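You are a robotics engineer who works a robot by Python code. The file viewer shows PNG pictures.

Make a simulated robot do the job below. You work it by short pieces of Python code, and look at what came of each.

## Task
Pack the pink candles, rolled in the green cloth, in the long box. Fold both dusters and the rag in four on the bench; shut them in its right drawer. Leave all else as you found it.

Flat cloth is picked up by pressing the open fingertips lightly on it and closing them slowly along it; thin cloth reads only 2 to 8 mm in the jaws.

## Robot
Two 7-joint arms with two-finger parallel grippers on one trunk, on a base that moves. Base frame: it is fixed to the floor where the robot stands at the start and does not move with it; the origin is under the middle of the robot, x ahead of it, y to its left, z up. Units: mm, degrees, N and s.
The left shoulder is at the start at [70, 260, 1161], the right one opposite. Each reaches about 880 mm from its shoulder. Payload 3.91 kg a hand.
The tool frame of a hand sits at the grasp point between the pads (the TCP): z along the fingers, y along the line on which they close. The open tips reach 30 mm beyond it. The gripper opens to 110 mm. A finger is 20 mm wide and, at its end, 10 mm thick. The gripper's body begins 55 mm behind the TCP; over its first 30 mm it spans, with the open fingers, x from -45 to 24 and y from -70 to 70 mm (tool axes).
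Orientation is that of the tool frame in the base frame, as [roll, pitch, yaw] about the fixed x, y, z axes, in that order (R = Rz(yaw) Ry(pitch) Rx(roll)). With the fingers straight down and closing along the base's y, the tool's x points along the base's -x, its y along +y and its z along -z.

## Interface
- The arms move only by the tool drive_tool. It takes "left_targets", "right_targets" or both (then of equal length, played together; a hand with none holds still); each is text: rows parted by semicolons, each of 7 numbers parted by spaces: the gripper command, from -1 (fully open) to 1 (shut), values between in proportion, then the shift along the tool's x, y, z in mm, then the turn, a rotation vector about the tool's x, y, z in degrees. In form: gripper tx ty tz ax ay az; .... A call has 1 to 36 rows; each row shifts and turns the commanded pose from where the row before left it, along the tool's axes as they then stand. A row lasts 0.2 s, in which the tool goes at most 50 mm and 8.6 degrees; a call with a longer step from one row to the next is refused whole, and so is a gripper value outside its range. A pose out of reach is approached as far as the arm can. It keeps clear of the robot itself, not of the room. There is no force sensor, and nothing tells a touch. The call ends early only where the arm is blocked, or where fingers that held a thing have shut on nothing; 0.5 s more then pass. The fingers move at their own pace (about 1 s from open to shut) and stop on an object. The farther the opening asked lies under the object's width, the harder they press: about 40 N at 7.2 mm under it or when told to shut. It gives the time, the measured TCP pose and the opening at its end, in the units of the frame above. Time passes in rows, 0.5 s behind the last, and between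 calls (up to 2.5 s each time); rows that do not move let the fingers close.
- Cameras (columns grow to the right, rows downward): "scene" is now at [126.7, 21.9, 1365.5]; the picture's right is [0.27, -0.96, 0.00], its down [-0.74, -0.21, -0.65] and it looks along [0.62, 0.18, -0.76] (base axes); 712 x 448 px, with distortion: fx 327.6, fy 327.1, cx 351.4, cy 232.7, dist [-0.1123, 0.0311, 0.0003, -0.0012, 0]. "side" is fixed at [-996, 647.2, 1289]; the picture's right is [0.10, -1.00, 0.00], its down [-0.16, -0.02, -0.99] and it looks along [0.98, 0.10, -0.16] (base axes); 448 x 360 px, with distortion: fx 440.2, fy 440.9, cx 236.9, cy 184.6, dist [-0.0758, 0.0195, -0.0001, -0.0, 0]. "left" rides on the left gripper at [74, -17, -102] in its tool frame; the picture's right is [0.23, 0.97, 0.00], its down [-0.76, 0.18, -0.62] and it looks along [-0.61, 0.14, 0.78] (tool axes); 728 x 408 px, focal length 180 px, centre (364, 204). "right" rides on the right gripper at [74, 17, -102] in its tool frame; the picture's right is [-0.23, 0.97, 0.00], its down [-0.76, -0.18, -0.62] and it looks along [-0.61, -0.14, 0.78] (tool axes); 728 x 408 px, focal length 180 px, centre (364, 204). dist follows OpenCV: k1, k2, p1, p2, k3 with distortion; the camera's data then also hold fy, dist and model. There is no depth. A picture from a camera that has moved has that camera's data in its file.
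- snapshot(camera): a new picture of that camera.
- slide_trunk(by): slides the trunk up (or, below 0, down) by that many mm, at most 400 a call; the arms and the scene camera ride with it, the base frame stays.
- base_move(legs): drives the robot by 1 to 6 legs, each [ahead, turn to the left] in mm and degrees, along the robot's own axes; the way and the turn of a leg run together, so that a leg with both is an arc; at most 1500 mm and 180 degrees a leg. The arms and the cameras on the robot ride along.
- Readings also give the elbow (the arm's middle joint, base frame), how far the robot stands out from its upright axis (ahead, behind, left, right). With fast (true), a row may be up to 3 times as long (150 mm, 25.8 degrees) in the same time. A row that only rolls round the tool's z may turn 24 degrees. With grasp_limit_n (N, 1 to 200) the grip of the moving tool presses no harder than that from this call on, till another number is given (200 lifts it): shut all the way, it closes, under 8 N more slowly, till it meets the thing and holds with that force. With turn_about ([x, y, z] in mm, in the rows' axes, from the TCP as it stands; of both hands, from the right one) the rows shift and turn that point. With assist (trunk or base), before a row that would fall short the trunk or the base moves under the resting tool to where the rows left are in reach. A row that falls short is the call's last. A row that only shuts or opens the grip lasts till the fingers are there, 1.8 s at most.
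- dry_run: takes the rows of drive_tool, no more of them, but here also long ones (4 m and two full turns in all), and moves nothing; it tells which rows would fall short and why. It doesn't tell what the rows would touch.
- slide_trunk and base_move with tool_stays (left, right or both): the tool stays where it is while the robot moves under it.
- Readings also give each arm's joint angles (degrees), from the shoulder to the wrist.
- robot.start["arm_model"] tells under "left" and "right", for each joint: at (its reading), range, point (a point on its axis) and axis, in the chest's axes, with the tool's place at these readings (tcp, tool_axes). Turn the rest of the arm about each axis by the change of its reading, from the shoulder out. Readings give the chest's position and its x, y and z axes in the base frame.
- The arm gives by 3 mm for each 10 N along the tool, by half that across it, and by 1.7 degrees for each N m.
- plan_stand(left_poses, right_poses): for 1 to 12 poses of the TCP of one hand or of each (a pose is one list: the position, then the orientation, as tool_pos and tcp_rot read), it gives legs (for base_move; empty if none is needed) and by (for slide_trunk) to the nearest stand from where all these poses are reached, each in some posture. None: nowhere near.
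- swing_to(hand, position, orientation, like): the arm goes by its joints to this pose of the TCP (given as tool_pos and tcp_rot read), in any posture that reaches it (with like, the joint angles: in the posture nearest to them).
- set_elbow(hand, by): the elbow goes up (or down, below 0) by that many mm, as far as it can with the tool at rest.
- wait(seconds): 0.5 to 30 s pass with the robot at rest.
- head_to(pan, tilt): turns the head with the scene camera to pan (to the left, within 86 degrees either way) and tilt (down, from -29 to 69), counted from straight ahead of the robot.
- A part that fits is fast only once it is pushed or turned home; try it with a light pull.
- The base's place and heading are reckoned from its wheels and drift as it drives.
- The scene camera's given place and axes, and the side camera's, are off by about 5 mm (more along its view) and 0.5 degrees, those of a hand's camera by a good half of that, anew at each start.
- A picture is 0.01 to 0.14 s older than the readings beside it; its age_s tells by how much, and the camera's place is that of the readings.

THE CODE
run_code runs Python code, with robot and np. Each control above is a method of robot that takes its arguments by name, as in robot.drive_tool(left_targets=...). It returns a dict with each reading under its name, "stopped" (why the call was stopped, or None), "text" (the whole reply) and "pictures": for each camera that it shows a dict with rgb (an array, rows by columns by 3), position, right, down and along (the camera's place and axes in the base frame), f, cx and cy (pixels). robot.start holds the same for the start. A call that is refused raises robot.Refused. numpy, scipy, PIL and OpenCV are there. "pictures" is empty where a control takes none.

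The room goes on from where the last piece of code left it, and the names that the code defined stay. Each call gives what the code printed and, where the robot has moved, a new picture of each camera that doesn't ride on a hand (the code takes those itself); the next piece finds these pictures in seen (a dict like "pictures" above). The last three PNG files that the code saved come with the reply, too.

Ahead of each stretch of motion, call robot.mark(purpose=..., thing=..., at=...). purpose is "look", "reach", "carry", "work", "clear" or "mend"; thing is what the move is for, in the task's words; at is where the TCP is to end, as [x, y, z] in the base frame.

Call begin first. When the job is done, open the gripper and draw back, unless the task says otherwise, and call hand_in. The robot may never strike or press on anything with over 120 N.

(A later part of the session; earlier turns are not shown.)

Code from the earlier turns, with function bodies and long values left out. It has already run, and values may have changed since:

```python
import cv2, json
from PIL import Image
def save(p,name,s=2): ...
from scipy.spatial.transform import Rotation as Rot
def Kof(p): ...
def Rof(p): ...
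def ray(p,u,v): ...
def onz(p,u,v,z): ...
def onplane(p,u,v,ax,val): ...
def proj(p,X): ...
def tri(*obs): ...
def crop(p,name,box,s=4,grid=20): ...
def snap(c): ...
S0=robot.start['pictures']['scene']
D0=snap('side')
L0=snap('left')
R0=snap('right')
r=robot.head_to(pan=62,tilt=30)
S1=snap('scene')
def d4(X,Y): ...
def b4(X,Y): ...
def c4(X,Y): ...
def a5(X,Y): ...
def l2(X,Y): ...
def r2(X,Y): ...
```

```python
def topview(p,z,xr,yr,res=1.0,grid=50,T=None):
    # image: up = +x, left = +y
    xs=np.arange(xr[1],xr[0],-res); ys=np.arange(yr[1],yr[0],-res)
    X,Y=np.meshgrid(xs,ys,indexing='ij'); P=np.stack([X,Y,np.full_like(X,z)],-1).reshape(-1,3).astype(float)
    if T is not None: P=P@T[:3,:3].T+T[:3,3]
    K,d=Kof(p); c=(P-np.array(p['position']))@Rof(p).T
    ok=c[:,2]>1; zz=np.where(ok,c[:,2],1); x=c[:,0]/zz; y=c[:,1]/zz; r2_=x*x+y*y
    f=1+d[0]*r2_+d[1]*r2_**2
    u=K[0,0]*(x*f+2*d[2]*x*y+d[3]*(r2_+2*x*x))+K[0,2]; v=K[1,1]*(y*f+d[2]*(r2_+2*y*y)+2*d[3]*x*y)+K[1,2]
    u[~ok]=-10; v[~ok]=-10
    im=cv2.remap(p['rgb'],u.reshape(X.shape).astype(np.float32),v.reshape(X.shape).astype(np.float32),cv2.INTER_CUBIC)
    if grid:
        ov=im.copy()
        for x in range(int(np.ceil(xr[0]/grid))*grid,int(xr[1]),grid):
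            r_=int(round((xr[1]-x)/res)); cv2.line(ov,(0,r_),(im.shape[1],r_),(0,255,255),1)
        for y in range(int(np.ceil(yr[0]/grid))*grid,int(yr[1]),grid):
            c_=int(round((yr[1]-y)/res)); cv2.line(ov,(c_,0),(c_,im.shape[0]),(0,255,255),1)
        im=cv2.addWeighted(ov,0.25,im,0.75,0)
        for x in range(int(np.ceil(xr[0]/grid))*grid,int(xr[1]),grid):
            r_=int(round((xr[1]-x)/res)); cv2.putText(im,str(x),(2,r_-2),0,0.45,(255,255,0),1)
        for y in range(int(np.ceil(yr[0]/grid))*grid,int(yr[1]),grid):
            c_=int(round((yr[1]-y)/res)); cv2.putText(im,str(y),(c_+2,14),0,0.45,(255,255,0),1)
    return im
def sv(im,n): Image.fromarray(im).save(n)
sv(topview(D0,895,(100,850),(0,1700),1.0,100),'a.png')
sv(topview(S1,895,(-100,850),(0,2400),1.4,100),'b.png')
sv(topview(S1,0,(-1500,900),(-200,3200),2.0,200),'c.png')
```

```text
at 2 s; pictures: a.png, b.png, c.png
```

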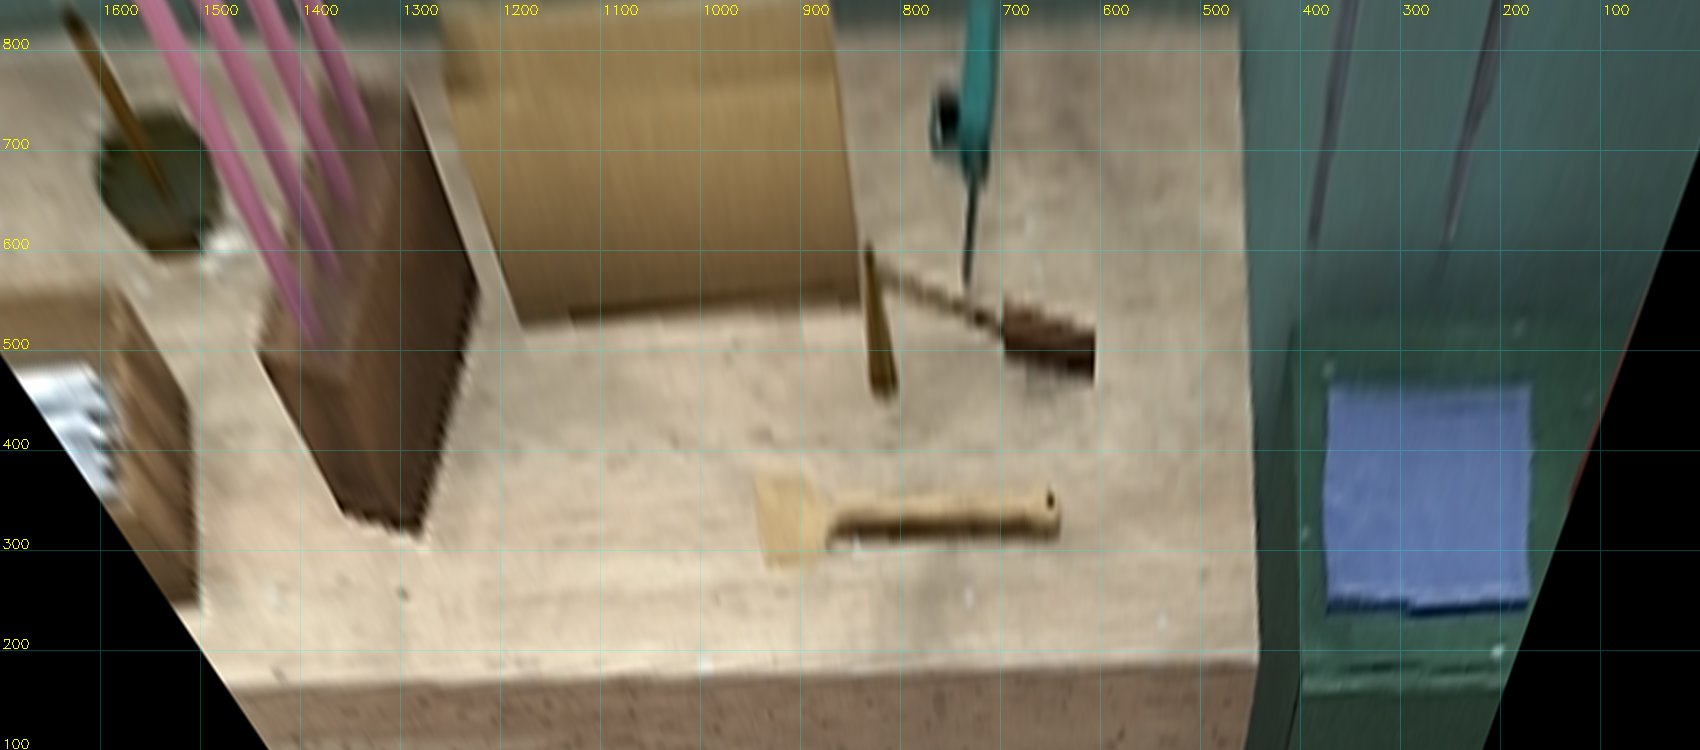

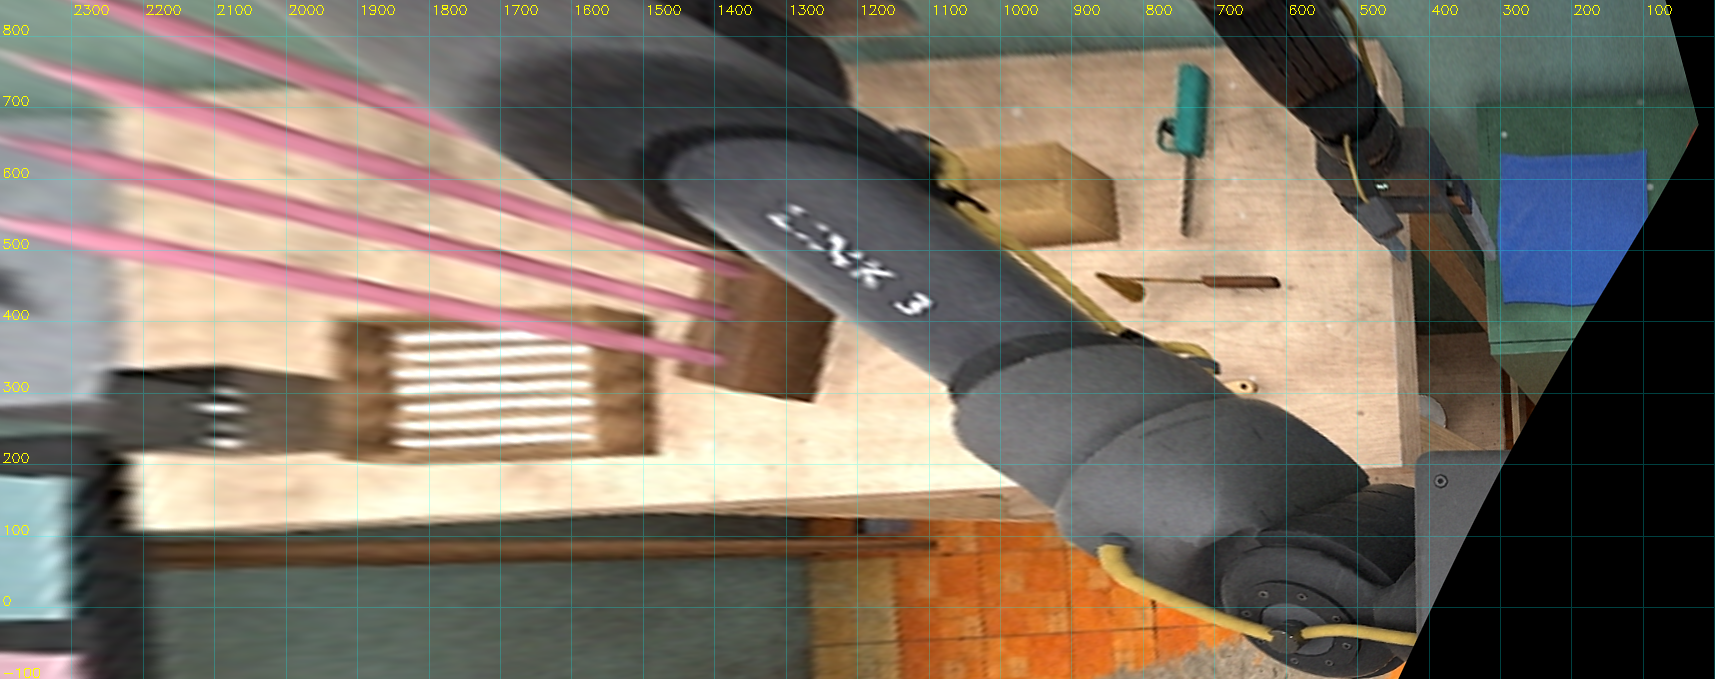

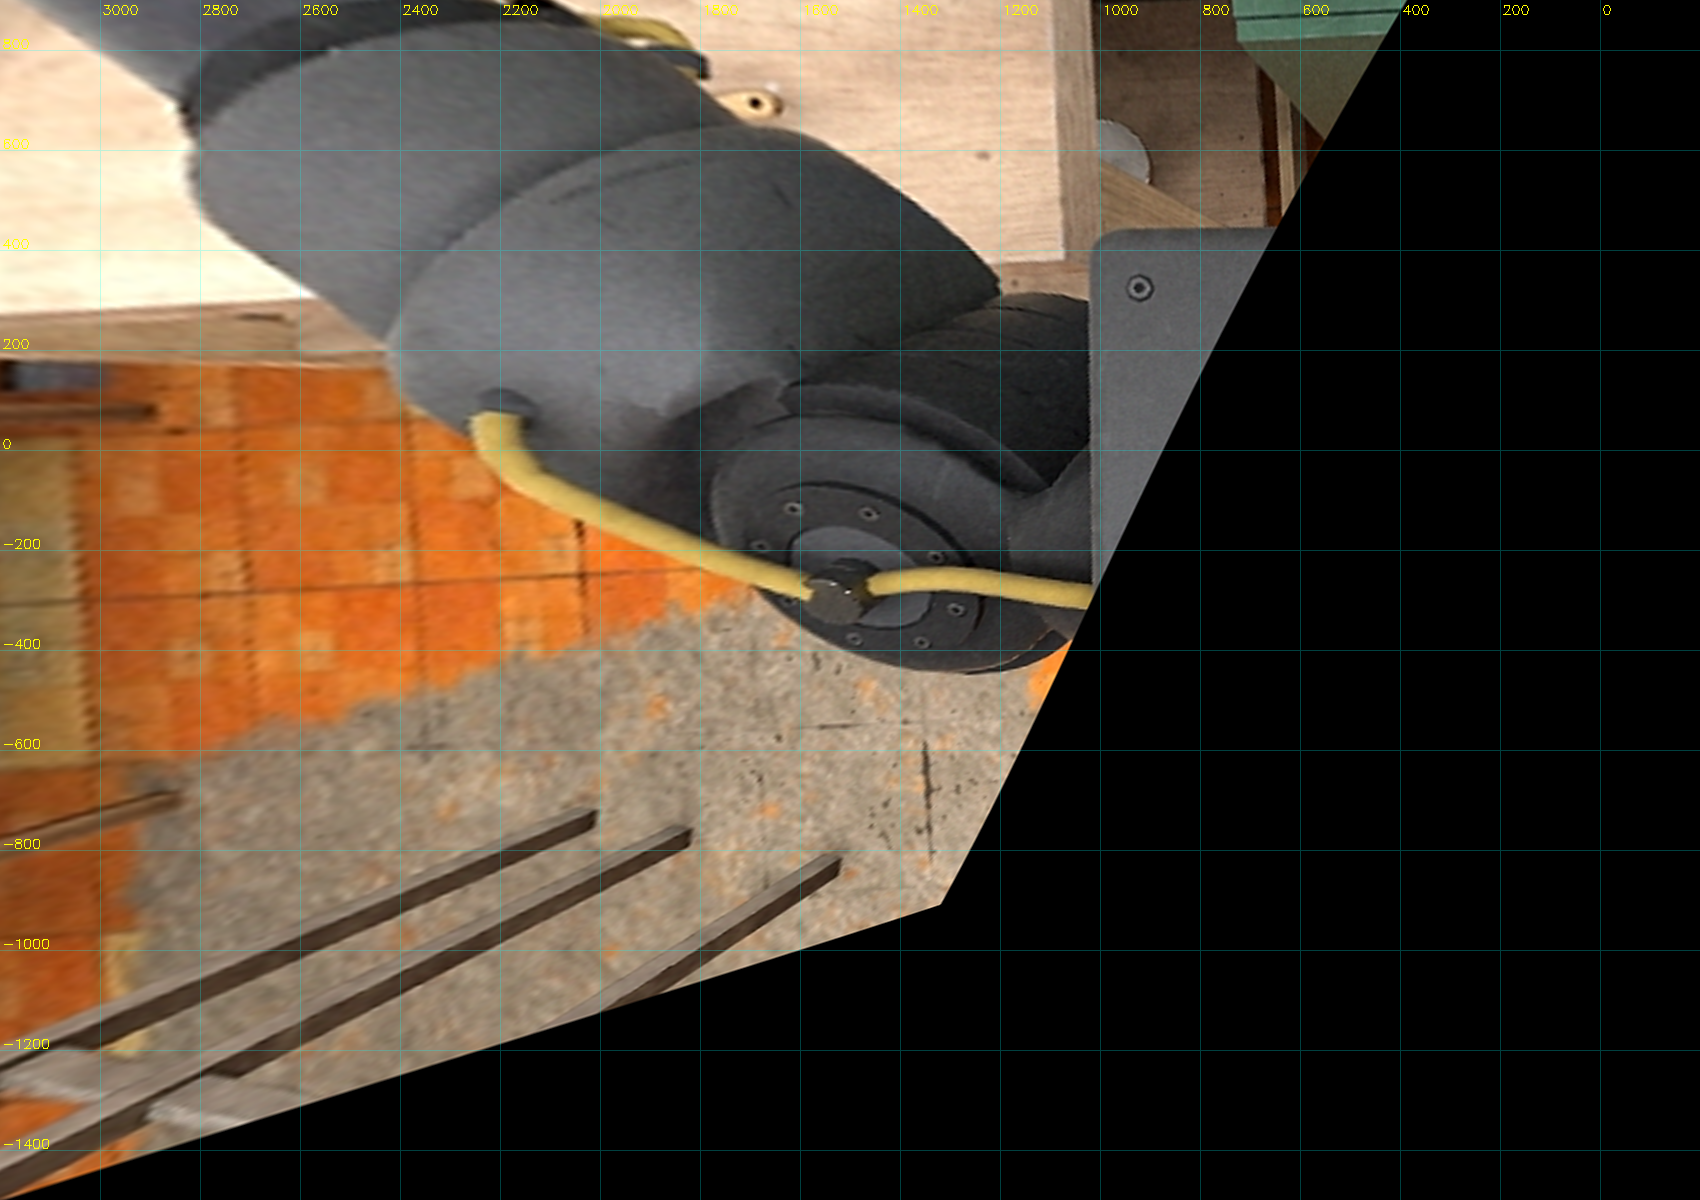

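```python
robot.mark(purpose='look',thing='the floor before the bench',at=[481,347,943])
r=robot.head_to(pan=86,tilt=42)
S2=snap('scene'); save(S2,'a.png',2)
sv(topview(S2,0,(-1500,900),(-400,2400),2.0,200),'b.png')
sv(topview(R0,0,(-700,1000),(-1300,1000),2.0,200),'c.png')
```

```text
at 3 s; pictures: scene, side, a.png, b.png, c.png
```

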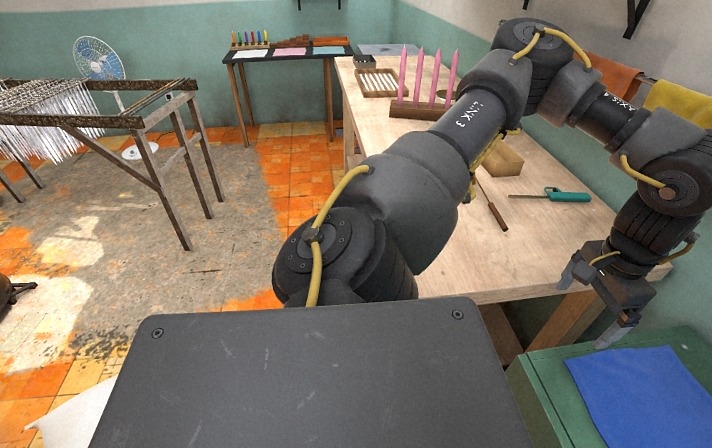

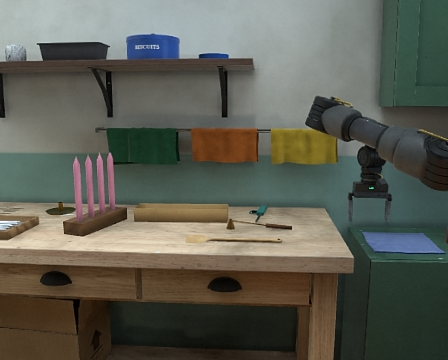

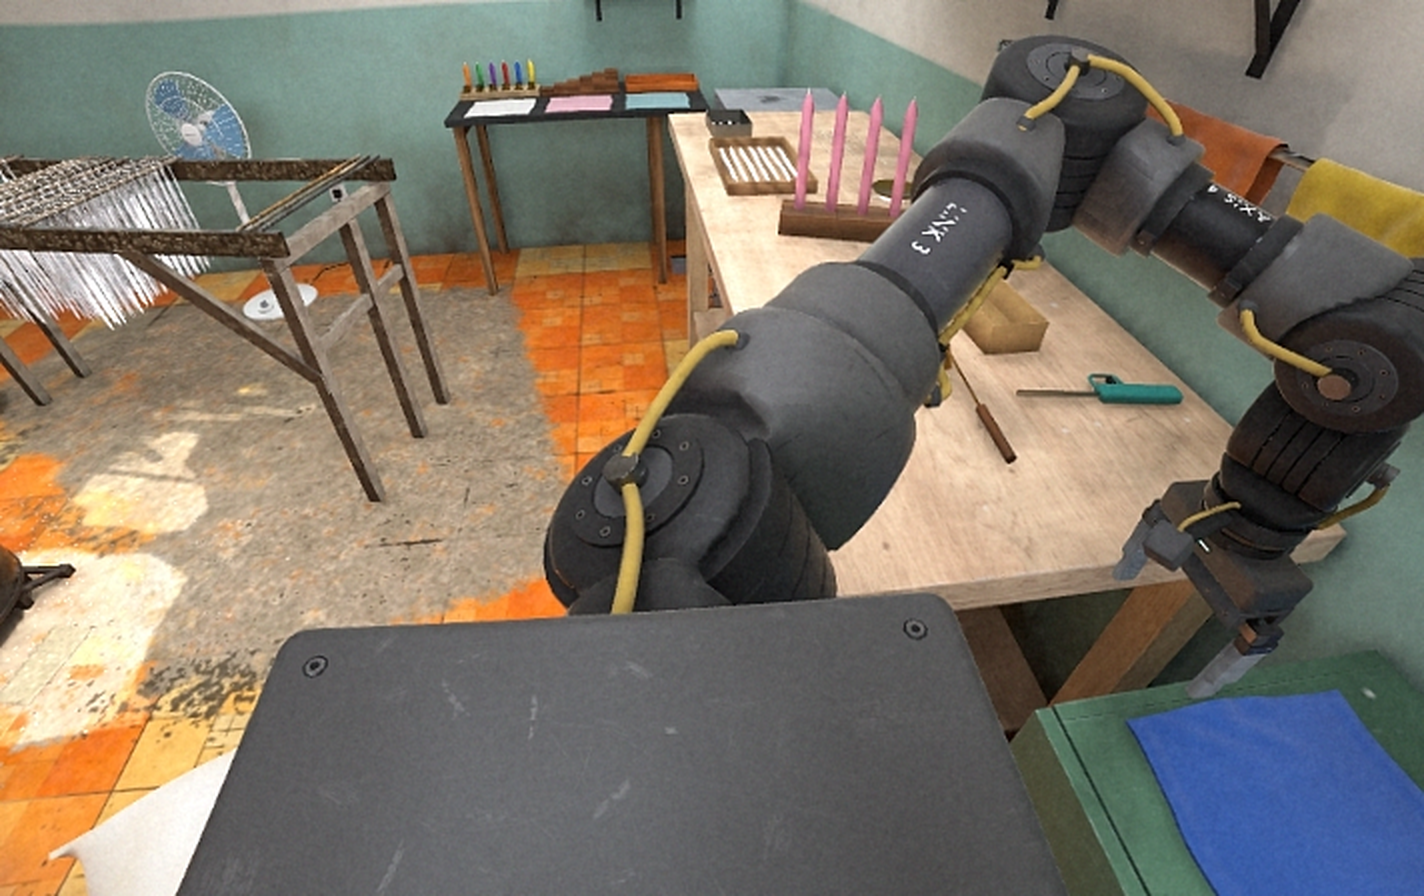

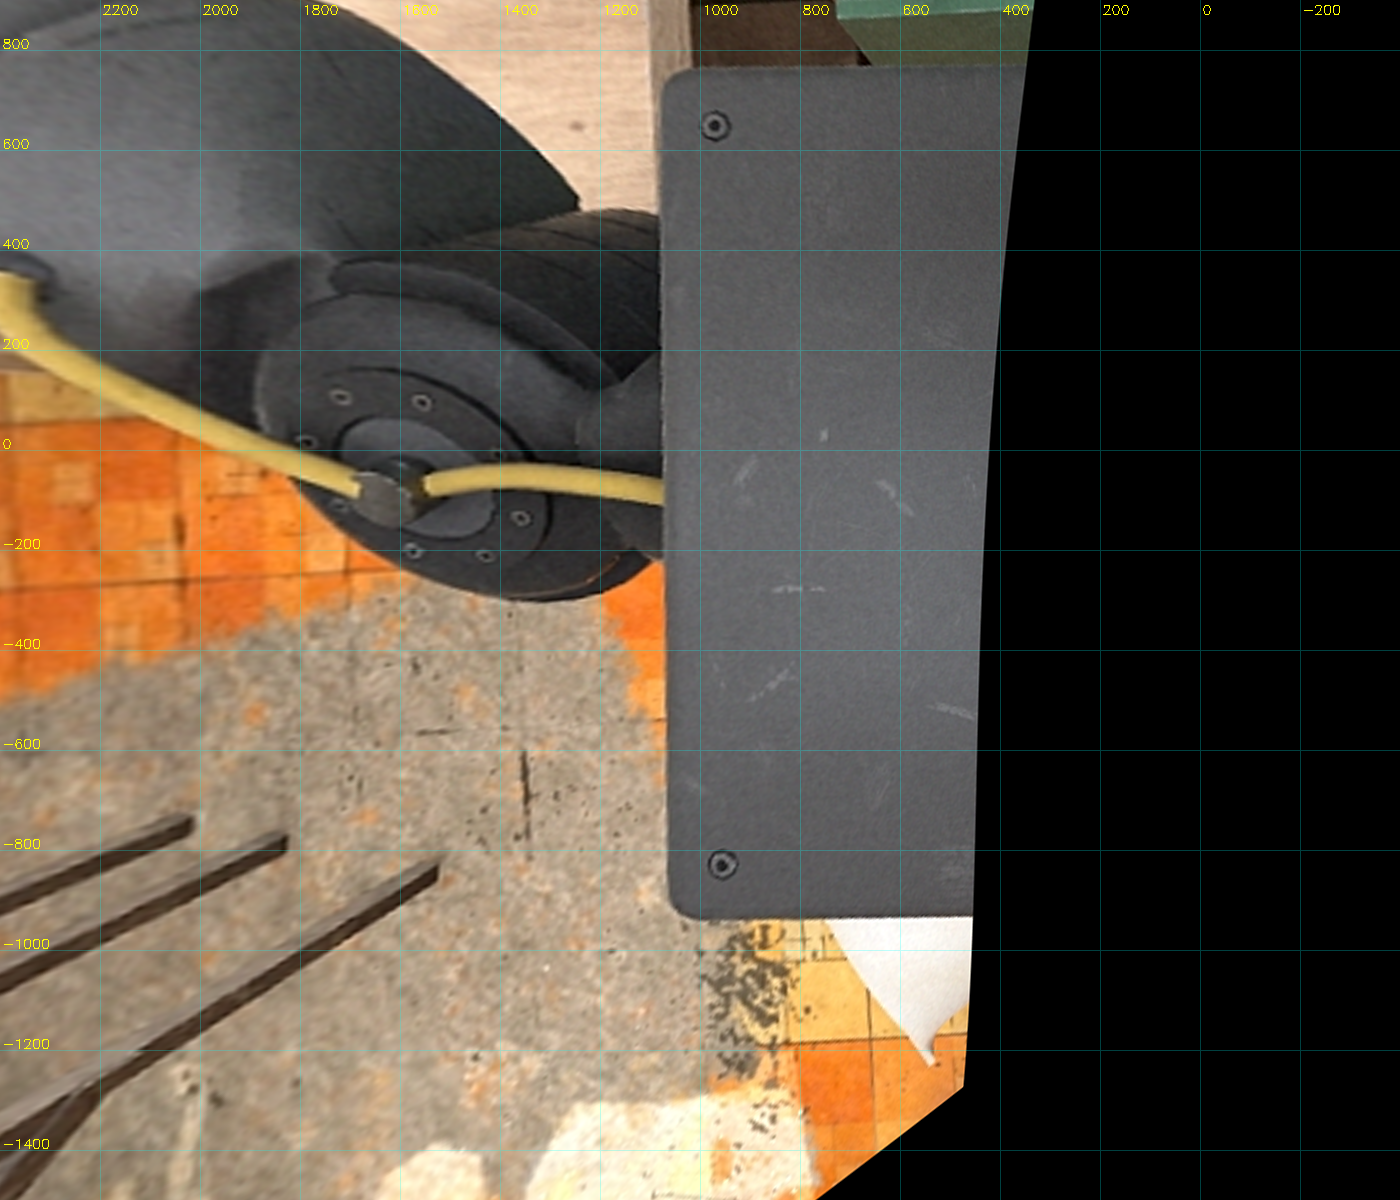

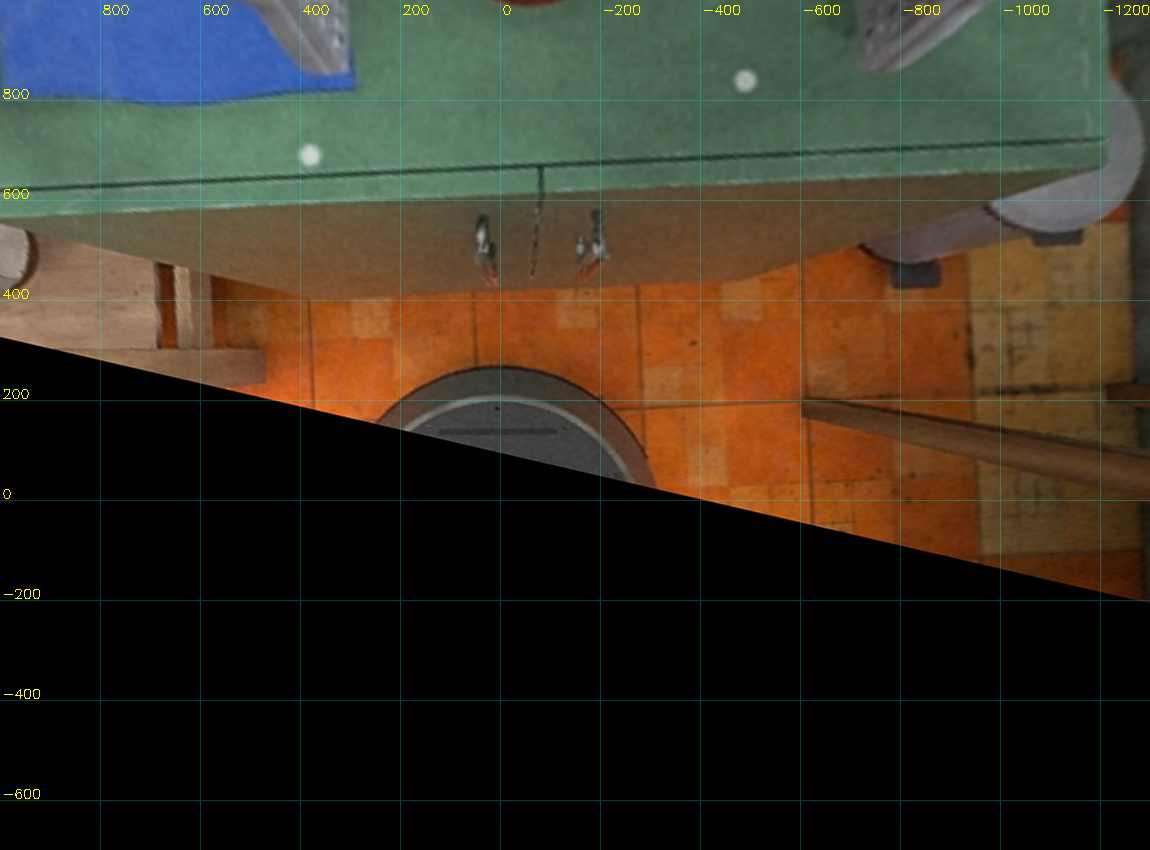

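```python
from scipy.optimize import least_squares
AM=robot.start['arm_model']
def fk(h,q,pts=False):
    m=AM[h]; R=np.eye(3); t=np.zeros(3); P=[]; A=[]
    for i in range(7):
        a=np.array(m['axis'][i],float); a/=np.linalg.norm(a); p=np.array(m['point'][i],float)
        P.append(R@p+t); A.append(R@a)
        Ri=Rot.from_rotvec(a*np.radians(q[i]-m['at'][i])).as_matrix()
        t=R@(p-Ri@p)+t; R=R@Ri
    tcp=R@np.array(m['tcp'])+t; Rt=R@np.array(m['tool_axes']).T
    return (tcp,Rt,np.array(P),np.array(A)) if pts else (tcp,Rt)
def ik(h,p,R,q0,wq=0.002,elb=None):
    lo,hi=np.array(AM[h]['range']).T; q0=np.clip(np.array(q0,float),lo+1,hi-1)
    def f(q):
        t,Rt,P,A=fk(h,q,True)
        e=[t-p,200*Rot.from_matrix(Rt@R.T).as_rotvec(),wq*(q-q0),0.05*np.maximum(0,np.maximum(lo+12-q,q-hi+12))]
        if elb is not None: e.append([0.01*(P[3][2]-elb)])
        return np.concatenate(e)
    s=least_squares(f,q0,bounds=(lo,hi)); t,Rt=fk(h,s.x)
    return s.x,np.linalg.norm(t-p),np.degrees(np.linalg.norm(Rot.from_matrix(Rt@R.T).as_rotvec()))
def frame(z,x):
    z=np.array(z,float);z/=np.linalg.norm(z);x=np.array(x,float);x-=z*(x@z);x/=np.linalg.norm(x)
    return np.stack([x,np.cross(z,x),z],1)
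def Rz(a): return Rot.from_euler('z',a,degrees=True).as_matrix()
def Ry(a): return Rot.from_euler('y',a,degrees=True).as_matrix()
def Rx(a): return Rot.from_euler('x',a,degrees=True).as_matrix()
def rpy(R): return Rot.from_matrix(R).as_euler('xyz',degrees=True)
def Rm(e): return Rot.from_euler('xyz',e,degrees=True).as_matrix()
# bench frame: origin front right top corner (floor level), u into the wall, v to the left
B0=np.array([198.,440,0]); BA=2.9
def b2w(p): return B0+Rz(BA)@np.array(p,float)
def w2b(p): return Rz(-BA)@(np.array(p,float)-B0)
def onu(p,uu,vv,u):
    o,w=ray(p,uu,vv); o=w2b(o); w=Rz(-BA)@w; return (o+w*(u-o[0])/w[0]).round(0)
np.set_printoptions(precision=1,suppress=True,linewidth=160)
for n,(X,Y) in dict(gTL=(430,513),gTR=(705,513),gBL=(445,652),gBR=(708,658),oTL=(766,513),oTR=(1030,513),oBL=(772,645),oBR=(1028,646),yTL=(1085,515),yBL=(1087,655),yBR=(1343,652)).items(): print(n,onu(*d4(X,Y),535))
print('shelf',w2b(tri(d4(1012,236),(S1,441,22))[0]), 'wall corner',w2b(tri(d4(1016,280),(S1,466,34))[0]))
crop(S1,'a.png',(230,0,500,120),6)
for h,s in (('left',1),('right',-1)):
  for tz in (1161,1261,1311):
    ch=np.array([-290,670,tz]); 
    best=[]
    for k in range(12):
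        lo,hi=np.array(AM[h]['range']).T
        q,e1,e2=ik(h,np.array([535,747+s*125,1105])-ch,frame([1,-s,0],[0,0,1]),lo+(hi-lo)*np.random.rand(7))
        if e1<2 and e2<1: best.append((q,fk(h,q,True)[2][3]+ch))
    print(h,tz,len(best))
    for q,e in best[:5]: print('   ',q,e)
```

```text
gTL [ 535.  866. 1229.]
gTR [ 535.  590. 1228.]
gBL [ 535.  857. 1091.]
gBR [ 535.  590. 1086.]
oTL [ 535.  530. 1228.]
oTR [ 535.  273. 1229.]
oBL [ 535.  526. 1099.]
oBR [ 535.  274. 1099.]
yTL [ 535.  220. 1227.]
yBL [ 535.  216. 1091.]
yBR [ 535.  -33. 1095.]
shelf [ 507.1  290.7 1473. ] wall corner [ 594.7  287.8 1446.2]
left 1161 9
    [ 71.2  -5.5  63.1  42.1 -64.8 -57.  160.3] [ 143.4  921.6 1052.4]
    [  76.2   32.2  -66.6   59.2  -13.9   18.2 -109.1] [ 108.4 1107.5 1093. ]
    [  65.4   12.8    3.    45.8  -59.1   -9.4 -160.1] [ 127.8 1015.4 1035.7]
    [ 71.2  -5.4  62.9  42.  -64.9 -56.9 160.5] [ 143.4  921.9 1052.3]
    [  79.1   33.2  -75.2   59.7   -7.2   18.9 -103. ] [ 108.4 1111.8 1105.8]
left 1261 7
    [  66.7   28.6  -63.5   52.2  -10.5   23.8 -117.4] [ 102.8 1086.6 1137.5]
    [ 62.9   3.3  43.2  28.8 -63.3 -31.5 160.5] [ 125.2  973.1 1109.7]
    [  60.1   16.2  -12.5   40.6  -49.7    8.4 -160.3] [ 111.6 1029.4 1105.6]
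    [  66.2   28.3  -61.5   52.1  -12.1   23.6 -119. ] [ 102.6 1085.3 1135.3]
    [ 89.9   1.6 135.3  32.8  59.8 -53.4   1.2] [ 157.4  962.3 1238.4]
left 1311 11
    [ 79.9 -11.2 108.9  43.9  18.1 -78.   49.5] [ 149.1  885.  1235.3]
    [ 82.9   3.2 135.   24.8  52.7 -54.2   6.1] [ 150.8  972.7 1243.1]
    [ 69.9  26.4 -90.8  44.2  16.8  27.9 -96.2] [ 110.9 1070.6 1189.8]
    [  65.6   26.4  -72.9   45.7    0.6   29.1 -112.1] [ 104.4 1071.4 1174.1]
    [  63.5   25.5  -63.6   45.3   -8.1   28.8 -120.6] [ 102.4 1067.8 1166. ]
right 1161 8
    [  64.     4.7  -18.6   54.3  -38.8   -8.9 -148.8] [ 132.2  388.3 1021.6]
    [104.7 -18.7 137.9  51.3  47.6 -52.   11.9] [ 138.8  511.2 1231.4]
    [ 65.1 -17.8  41.4  50.1 -50.3 -44.  163.1] [ 122.1  506.1 1028.3]
    [  71.1   15.1  -52.    58.4  -20.4    1.9 -122.5] [ 137.7  335.  1058.9]
    [  71.8   15.5  -54.1   58.5  -19.     2.4 -120.9] [ 138.1  332.6 1062.1]
right 1261 8
    [ 58.4 -12.1  32.6  40.3 -49.9 -28.1 160.9] [ 111.7  472.9 1088. ]
    [ 58.5 -12.2  32.8  40.3 -49.9 -28.2 160.7] [ 111.7  473.2 1088.1]
    [ 93.4 -17.1 138.   44.7  41.4 -55.2  11.4] [ 148.3  500.8 1260. ]
    [  66.2   14.5  -62.9   52.4   -7.7   10.6 -121.2] [ 127.   341.9 1123.3]
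    [ 58.5 -12.3  33.2  40.3 -49.9 -28.5 160.4] [ 111.6  473.8 1088.2]
right 1311 6
    [ 57.9  -7.5  24.   29.6 -48.4 -15.1 160.3] [ 114.   446.6 1134.9]
    [  57.1    3.5  -23.3   39.6  -32.3    8.5 -160. ] [ 112.9  399.1 1129.3]
    [  73.7   12.1 -104.9   42.3   24.5   12.2  -87.7] [ 138.6  359.9 1197.5]
    [  72.6   12.5 -100.3   43.1   21.6   13.2  -91.7] [ 136.8  357.6 1193. ]
    [  75.    11.3 -110.9   41.1   28.3   10.6  -82.5] [ 140.8  363.7 1203.1]
at 3 s; pictures: a.png
```

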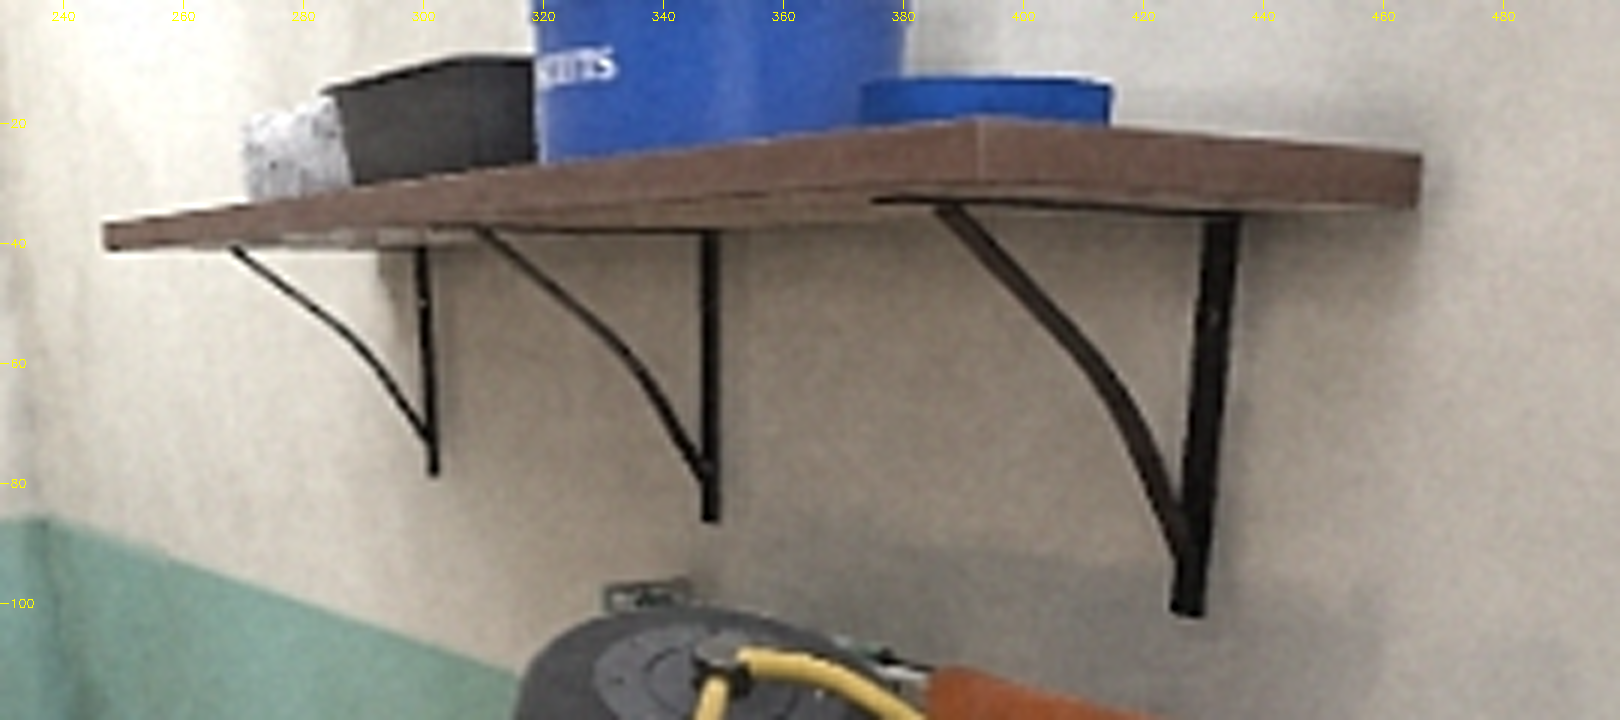

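```python
X=tri(d4(1012,235),(S1,393,19)); print('shelf front top corner',X,w2b(X[0]))
X=tri(d4(1580,427),b4(1320,330)); print('upper cab front-left-bottom',X,w2b(X[0]))
print(onu(*d4(1516,425),600))
print('bracket bottoms',onu(*d4(898,470),595),onu(*d4(440,470),595))
for X,Y in [(566,1076),(1243,1092),(1238,1215),(565,1198),(897,1108),(830,1157),(968,1160)]: print('drawer',onu(*d4(X,Y),38))
print('yellow table corner', onz(*r2(243,168),750), onz(*r2(515,125),0))
```

```text
shelf front top corner (array([ 548.5,  747.2, 1464.1]), [6.9, 6.9]) [ 365.6  289.1 1464.1]
upper cab front-left-bottom (array([ 576.8,  255.7, 1308.6]), [2.4, 2.4]) [ 369.  -203.2 1308.6]
[ 600. -209. 1316.]
bracket bottoms [ 595.  405. 1269.] [ 595.  875. 1270.]
drawer [ 38. 610. 834.]
drawer [ 38. 114. 831.]
drawer [ 38. 114. 736.]
drawer [ 38. 615. 738.]
drawer [ 38. 365. 815.]
drawer [ 38. 415. 776.]
drawer [ 38. 313. 776.]
yellow table corner [ 226.7 -572.6  750. ] [ 187.  -600.6    0. ]
at 3 s; pictures: none, as the robot has not moved
```

```python
robot.mark(purpose='reach',thing='the green cloth',at=[690,1200,1105])
r=robot.slide_trunk(by=150); print(r['stopped'],r['chest position'])
r=robot.head_to(pan=0,tilt=52)
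r=robot.base_move(legs=[[0,112]]); print(r['text'])
S3=snap('scene'); save(S3,'a.png',2); sv(topview(S3,0,(-1500,900),(-400,2400),2.0,200),'b.png')
```

```text
None [0.9, 0.3, 1310.9]
time_s: 12.4
left_tool_pos: [-504.9, 311.1, 1094.0]
left_tcp_rot: [180.0, -0.1, -67.5]
left_finger_gap: 110.0
left_joint angles: [115.8, 46.9, -120.0, 112.9, -73.5, 11.9, 152.9]
left_elbow: [-604.0, 103.0, 1418.0]
right_tool_pos: [-90.9, 375.9, 1272.5]
right_tcp_rot: [-180.0, 0.0, -67.3]
right_finger_gap: 110.0
right_joint angles: [132.9, 11.8, -95.9, 118.3, -70.7, 38.0, -159.1]
right_elbow: [150.0, 440.0, 1565.0]
trunk travel left (down, up): [-821.0, 119.0]
robot x, y, heading: [1.2, -1.2, 112.6]
stands out: [530.0, 280.0, 600.0, 370.0]
chest position: [0.3, 0.5, 1311.0]
chest axes: [[-0.3848, 0.923, -0.0003], [-0.923, -0.3848, 0.0003], [0.0002, 0.0004, 1.0]]
head pan, tilt: [0.0, 52.1]
at 12 s; pictures: scene, side, a.png, b.png
```

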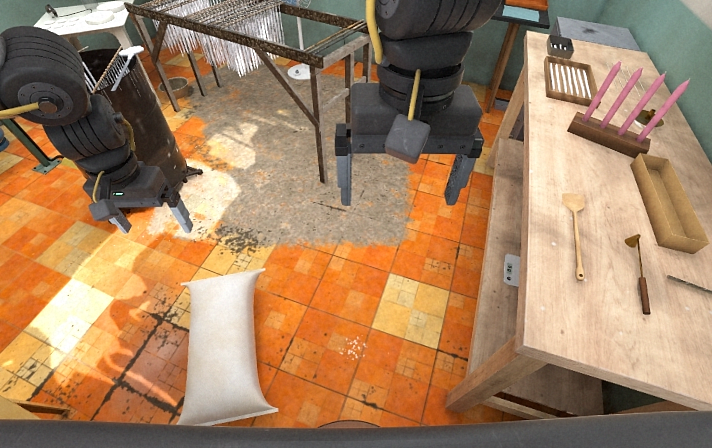

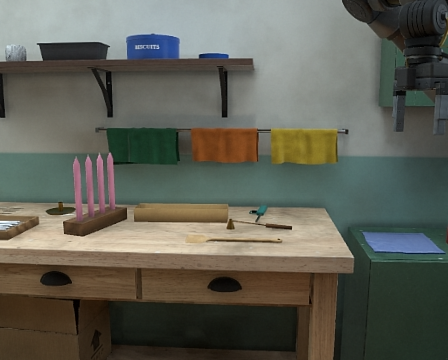

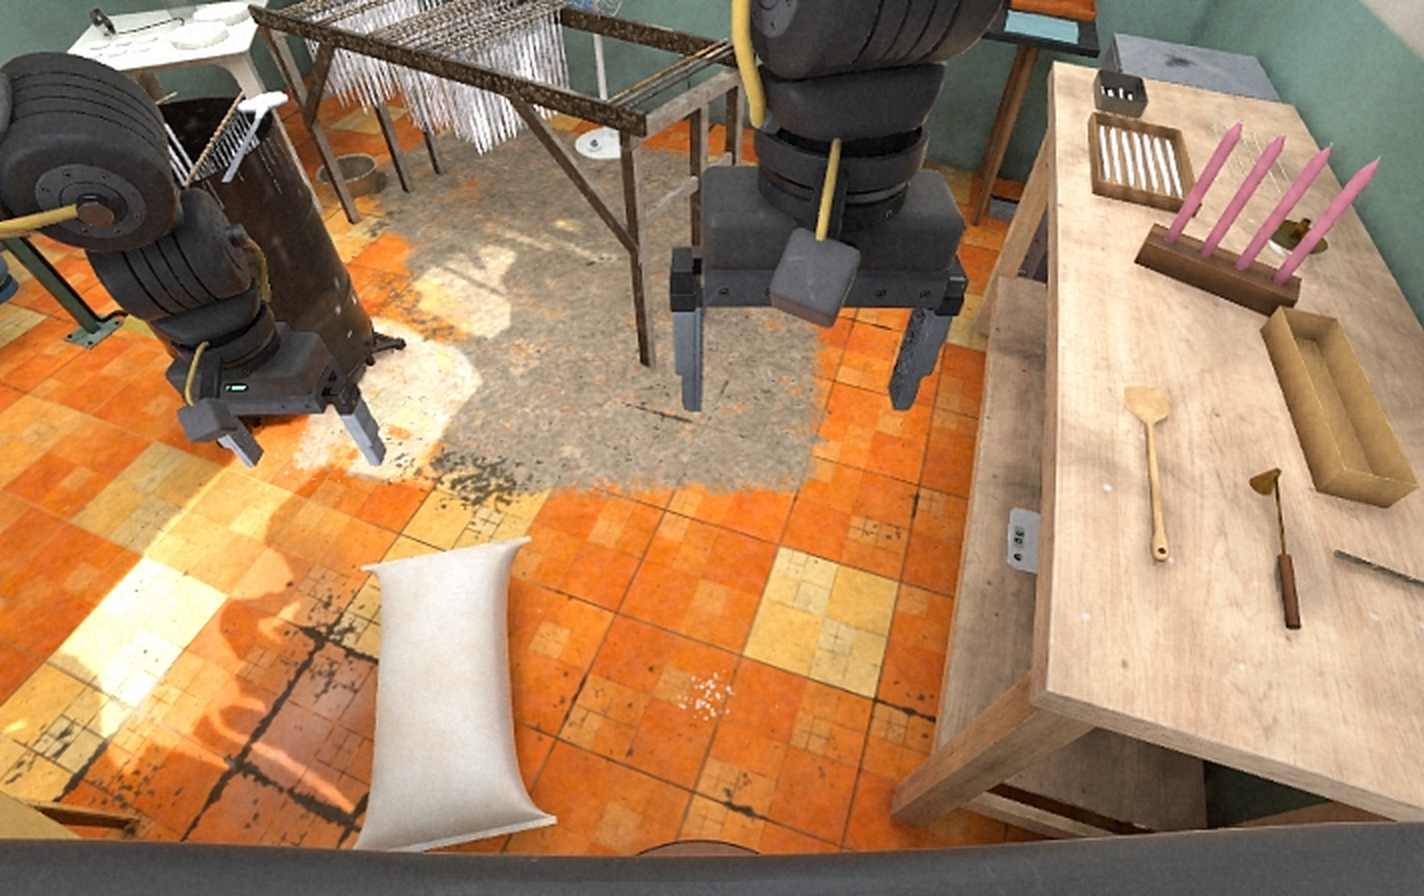

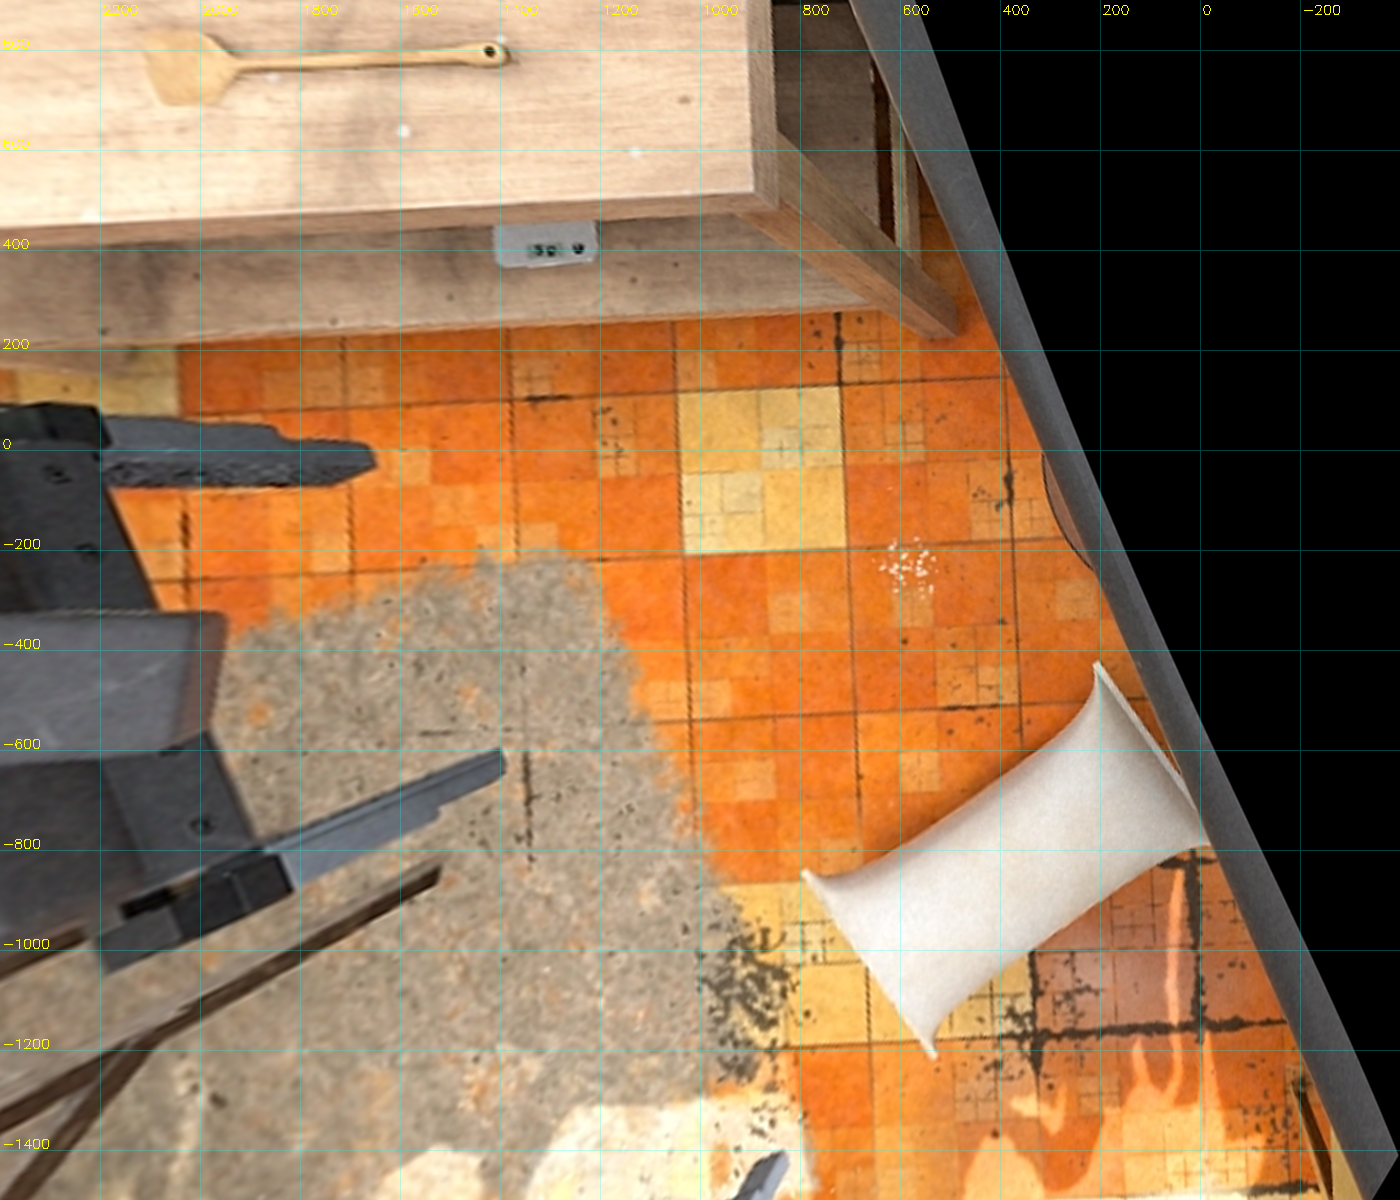

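```python
def TB():
    T=np.eye(4); T[:3,:3]=Rz(BA); T[:3,3]=B0; return T
D1=snap('side')
sv(topview(S3,895,(-50,650),(-50,1150),0.7,50,TB()),'c.png')
r=robot.base_move(legs=[[1073,-26.6],[60,-83]]); print(r['text'])
r=robot.head_to(pan=0,tilt=40)
S4=snap('scene'); save(S4,'a.png',2)
sv(topview(S4,895,(-50,650),(-50,1150),0.7,50,TB()),'b.png')
```

```text
time_s: 21.5
left_tool_pos: [318.8, 1440.9, 1093.8]
left_tcp_rot: [-179.9, 0.0, -177.0]
left_finger_gap: 110.0
left_joint angles: [115.7, 47.0, -120.0, 112.8, -73.6, 11.9, 152.8]
left_elbow: [156.0, 1603.0, 1418.0]
right_tool_pos: [241.0, 1028.7, 1273.1]
right_tcp_rot: [180.0, 0.1, -176.8]
right_finger_gap: 110.0
right_joint angles: [132.9, 11.9, -95.8, 118.4, -70.7, 38.0, -159.1]
right_elbow: [222.0, 779.0, 1565.0]
trunk travel left (down, up): [-821.0, 119.0]
robot x, y, heading: [-140.0, 1066.3, 3.0]
stands out: [530.0, 280.0, 600.0, 370.0]
chest position: [-142.9, 1068.3, 1311.0]
chest axes: [[0.9985, 0.0544, 0.0005], [-0.0544, 0.9985, -0.0006], [-0.0005, 0.0005, 1.0]]
head pan, tilt: [0.0, 52.1]
at 23 s; pictures: scene, side, c.png, a.png, b.png
```

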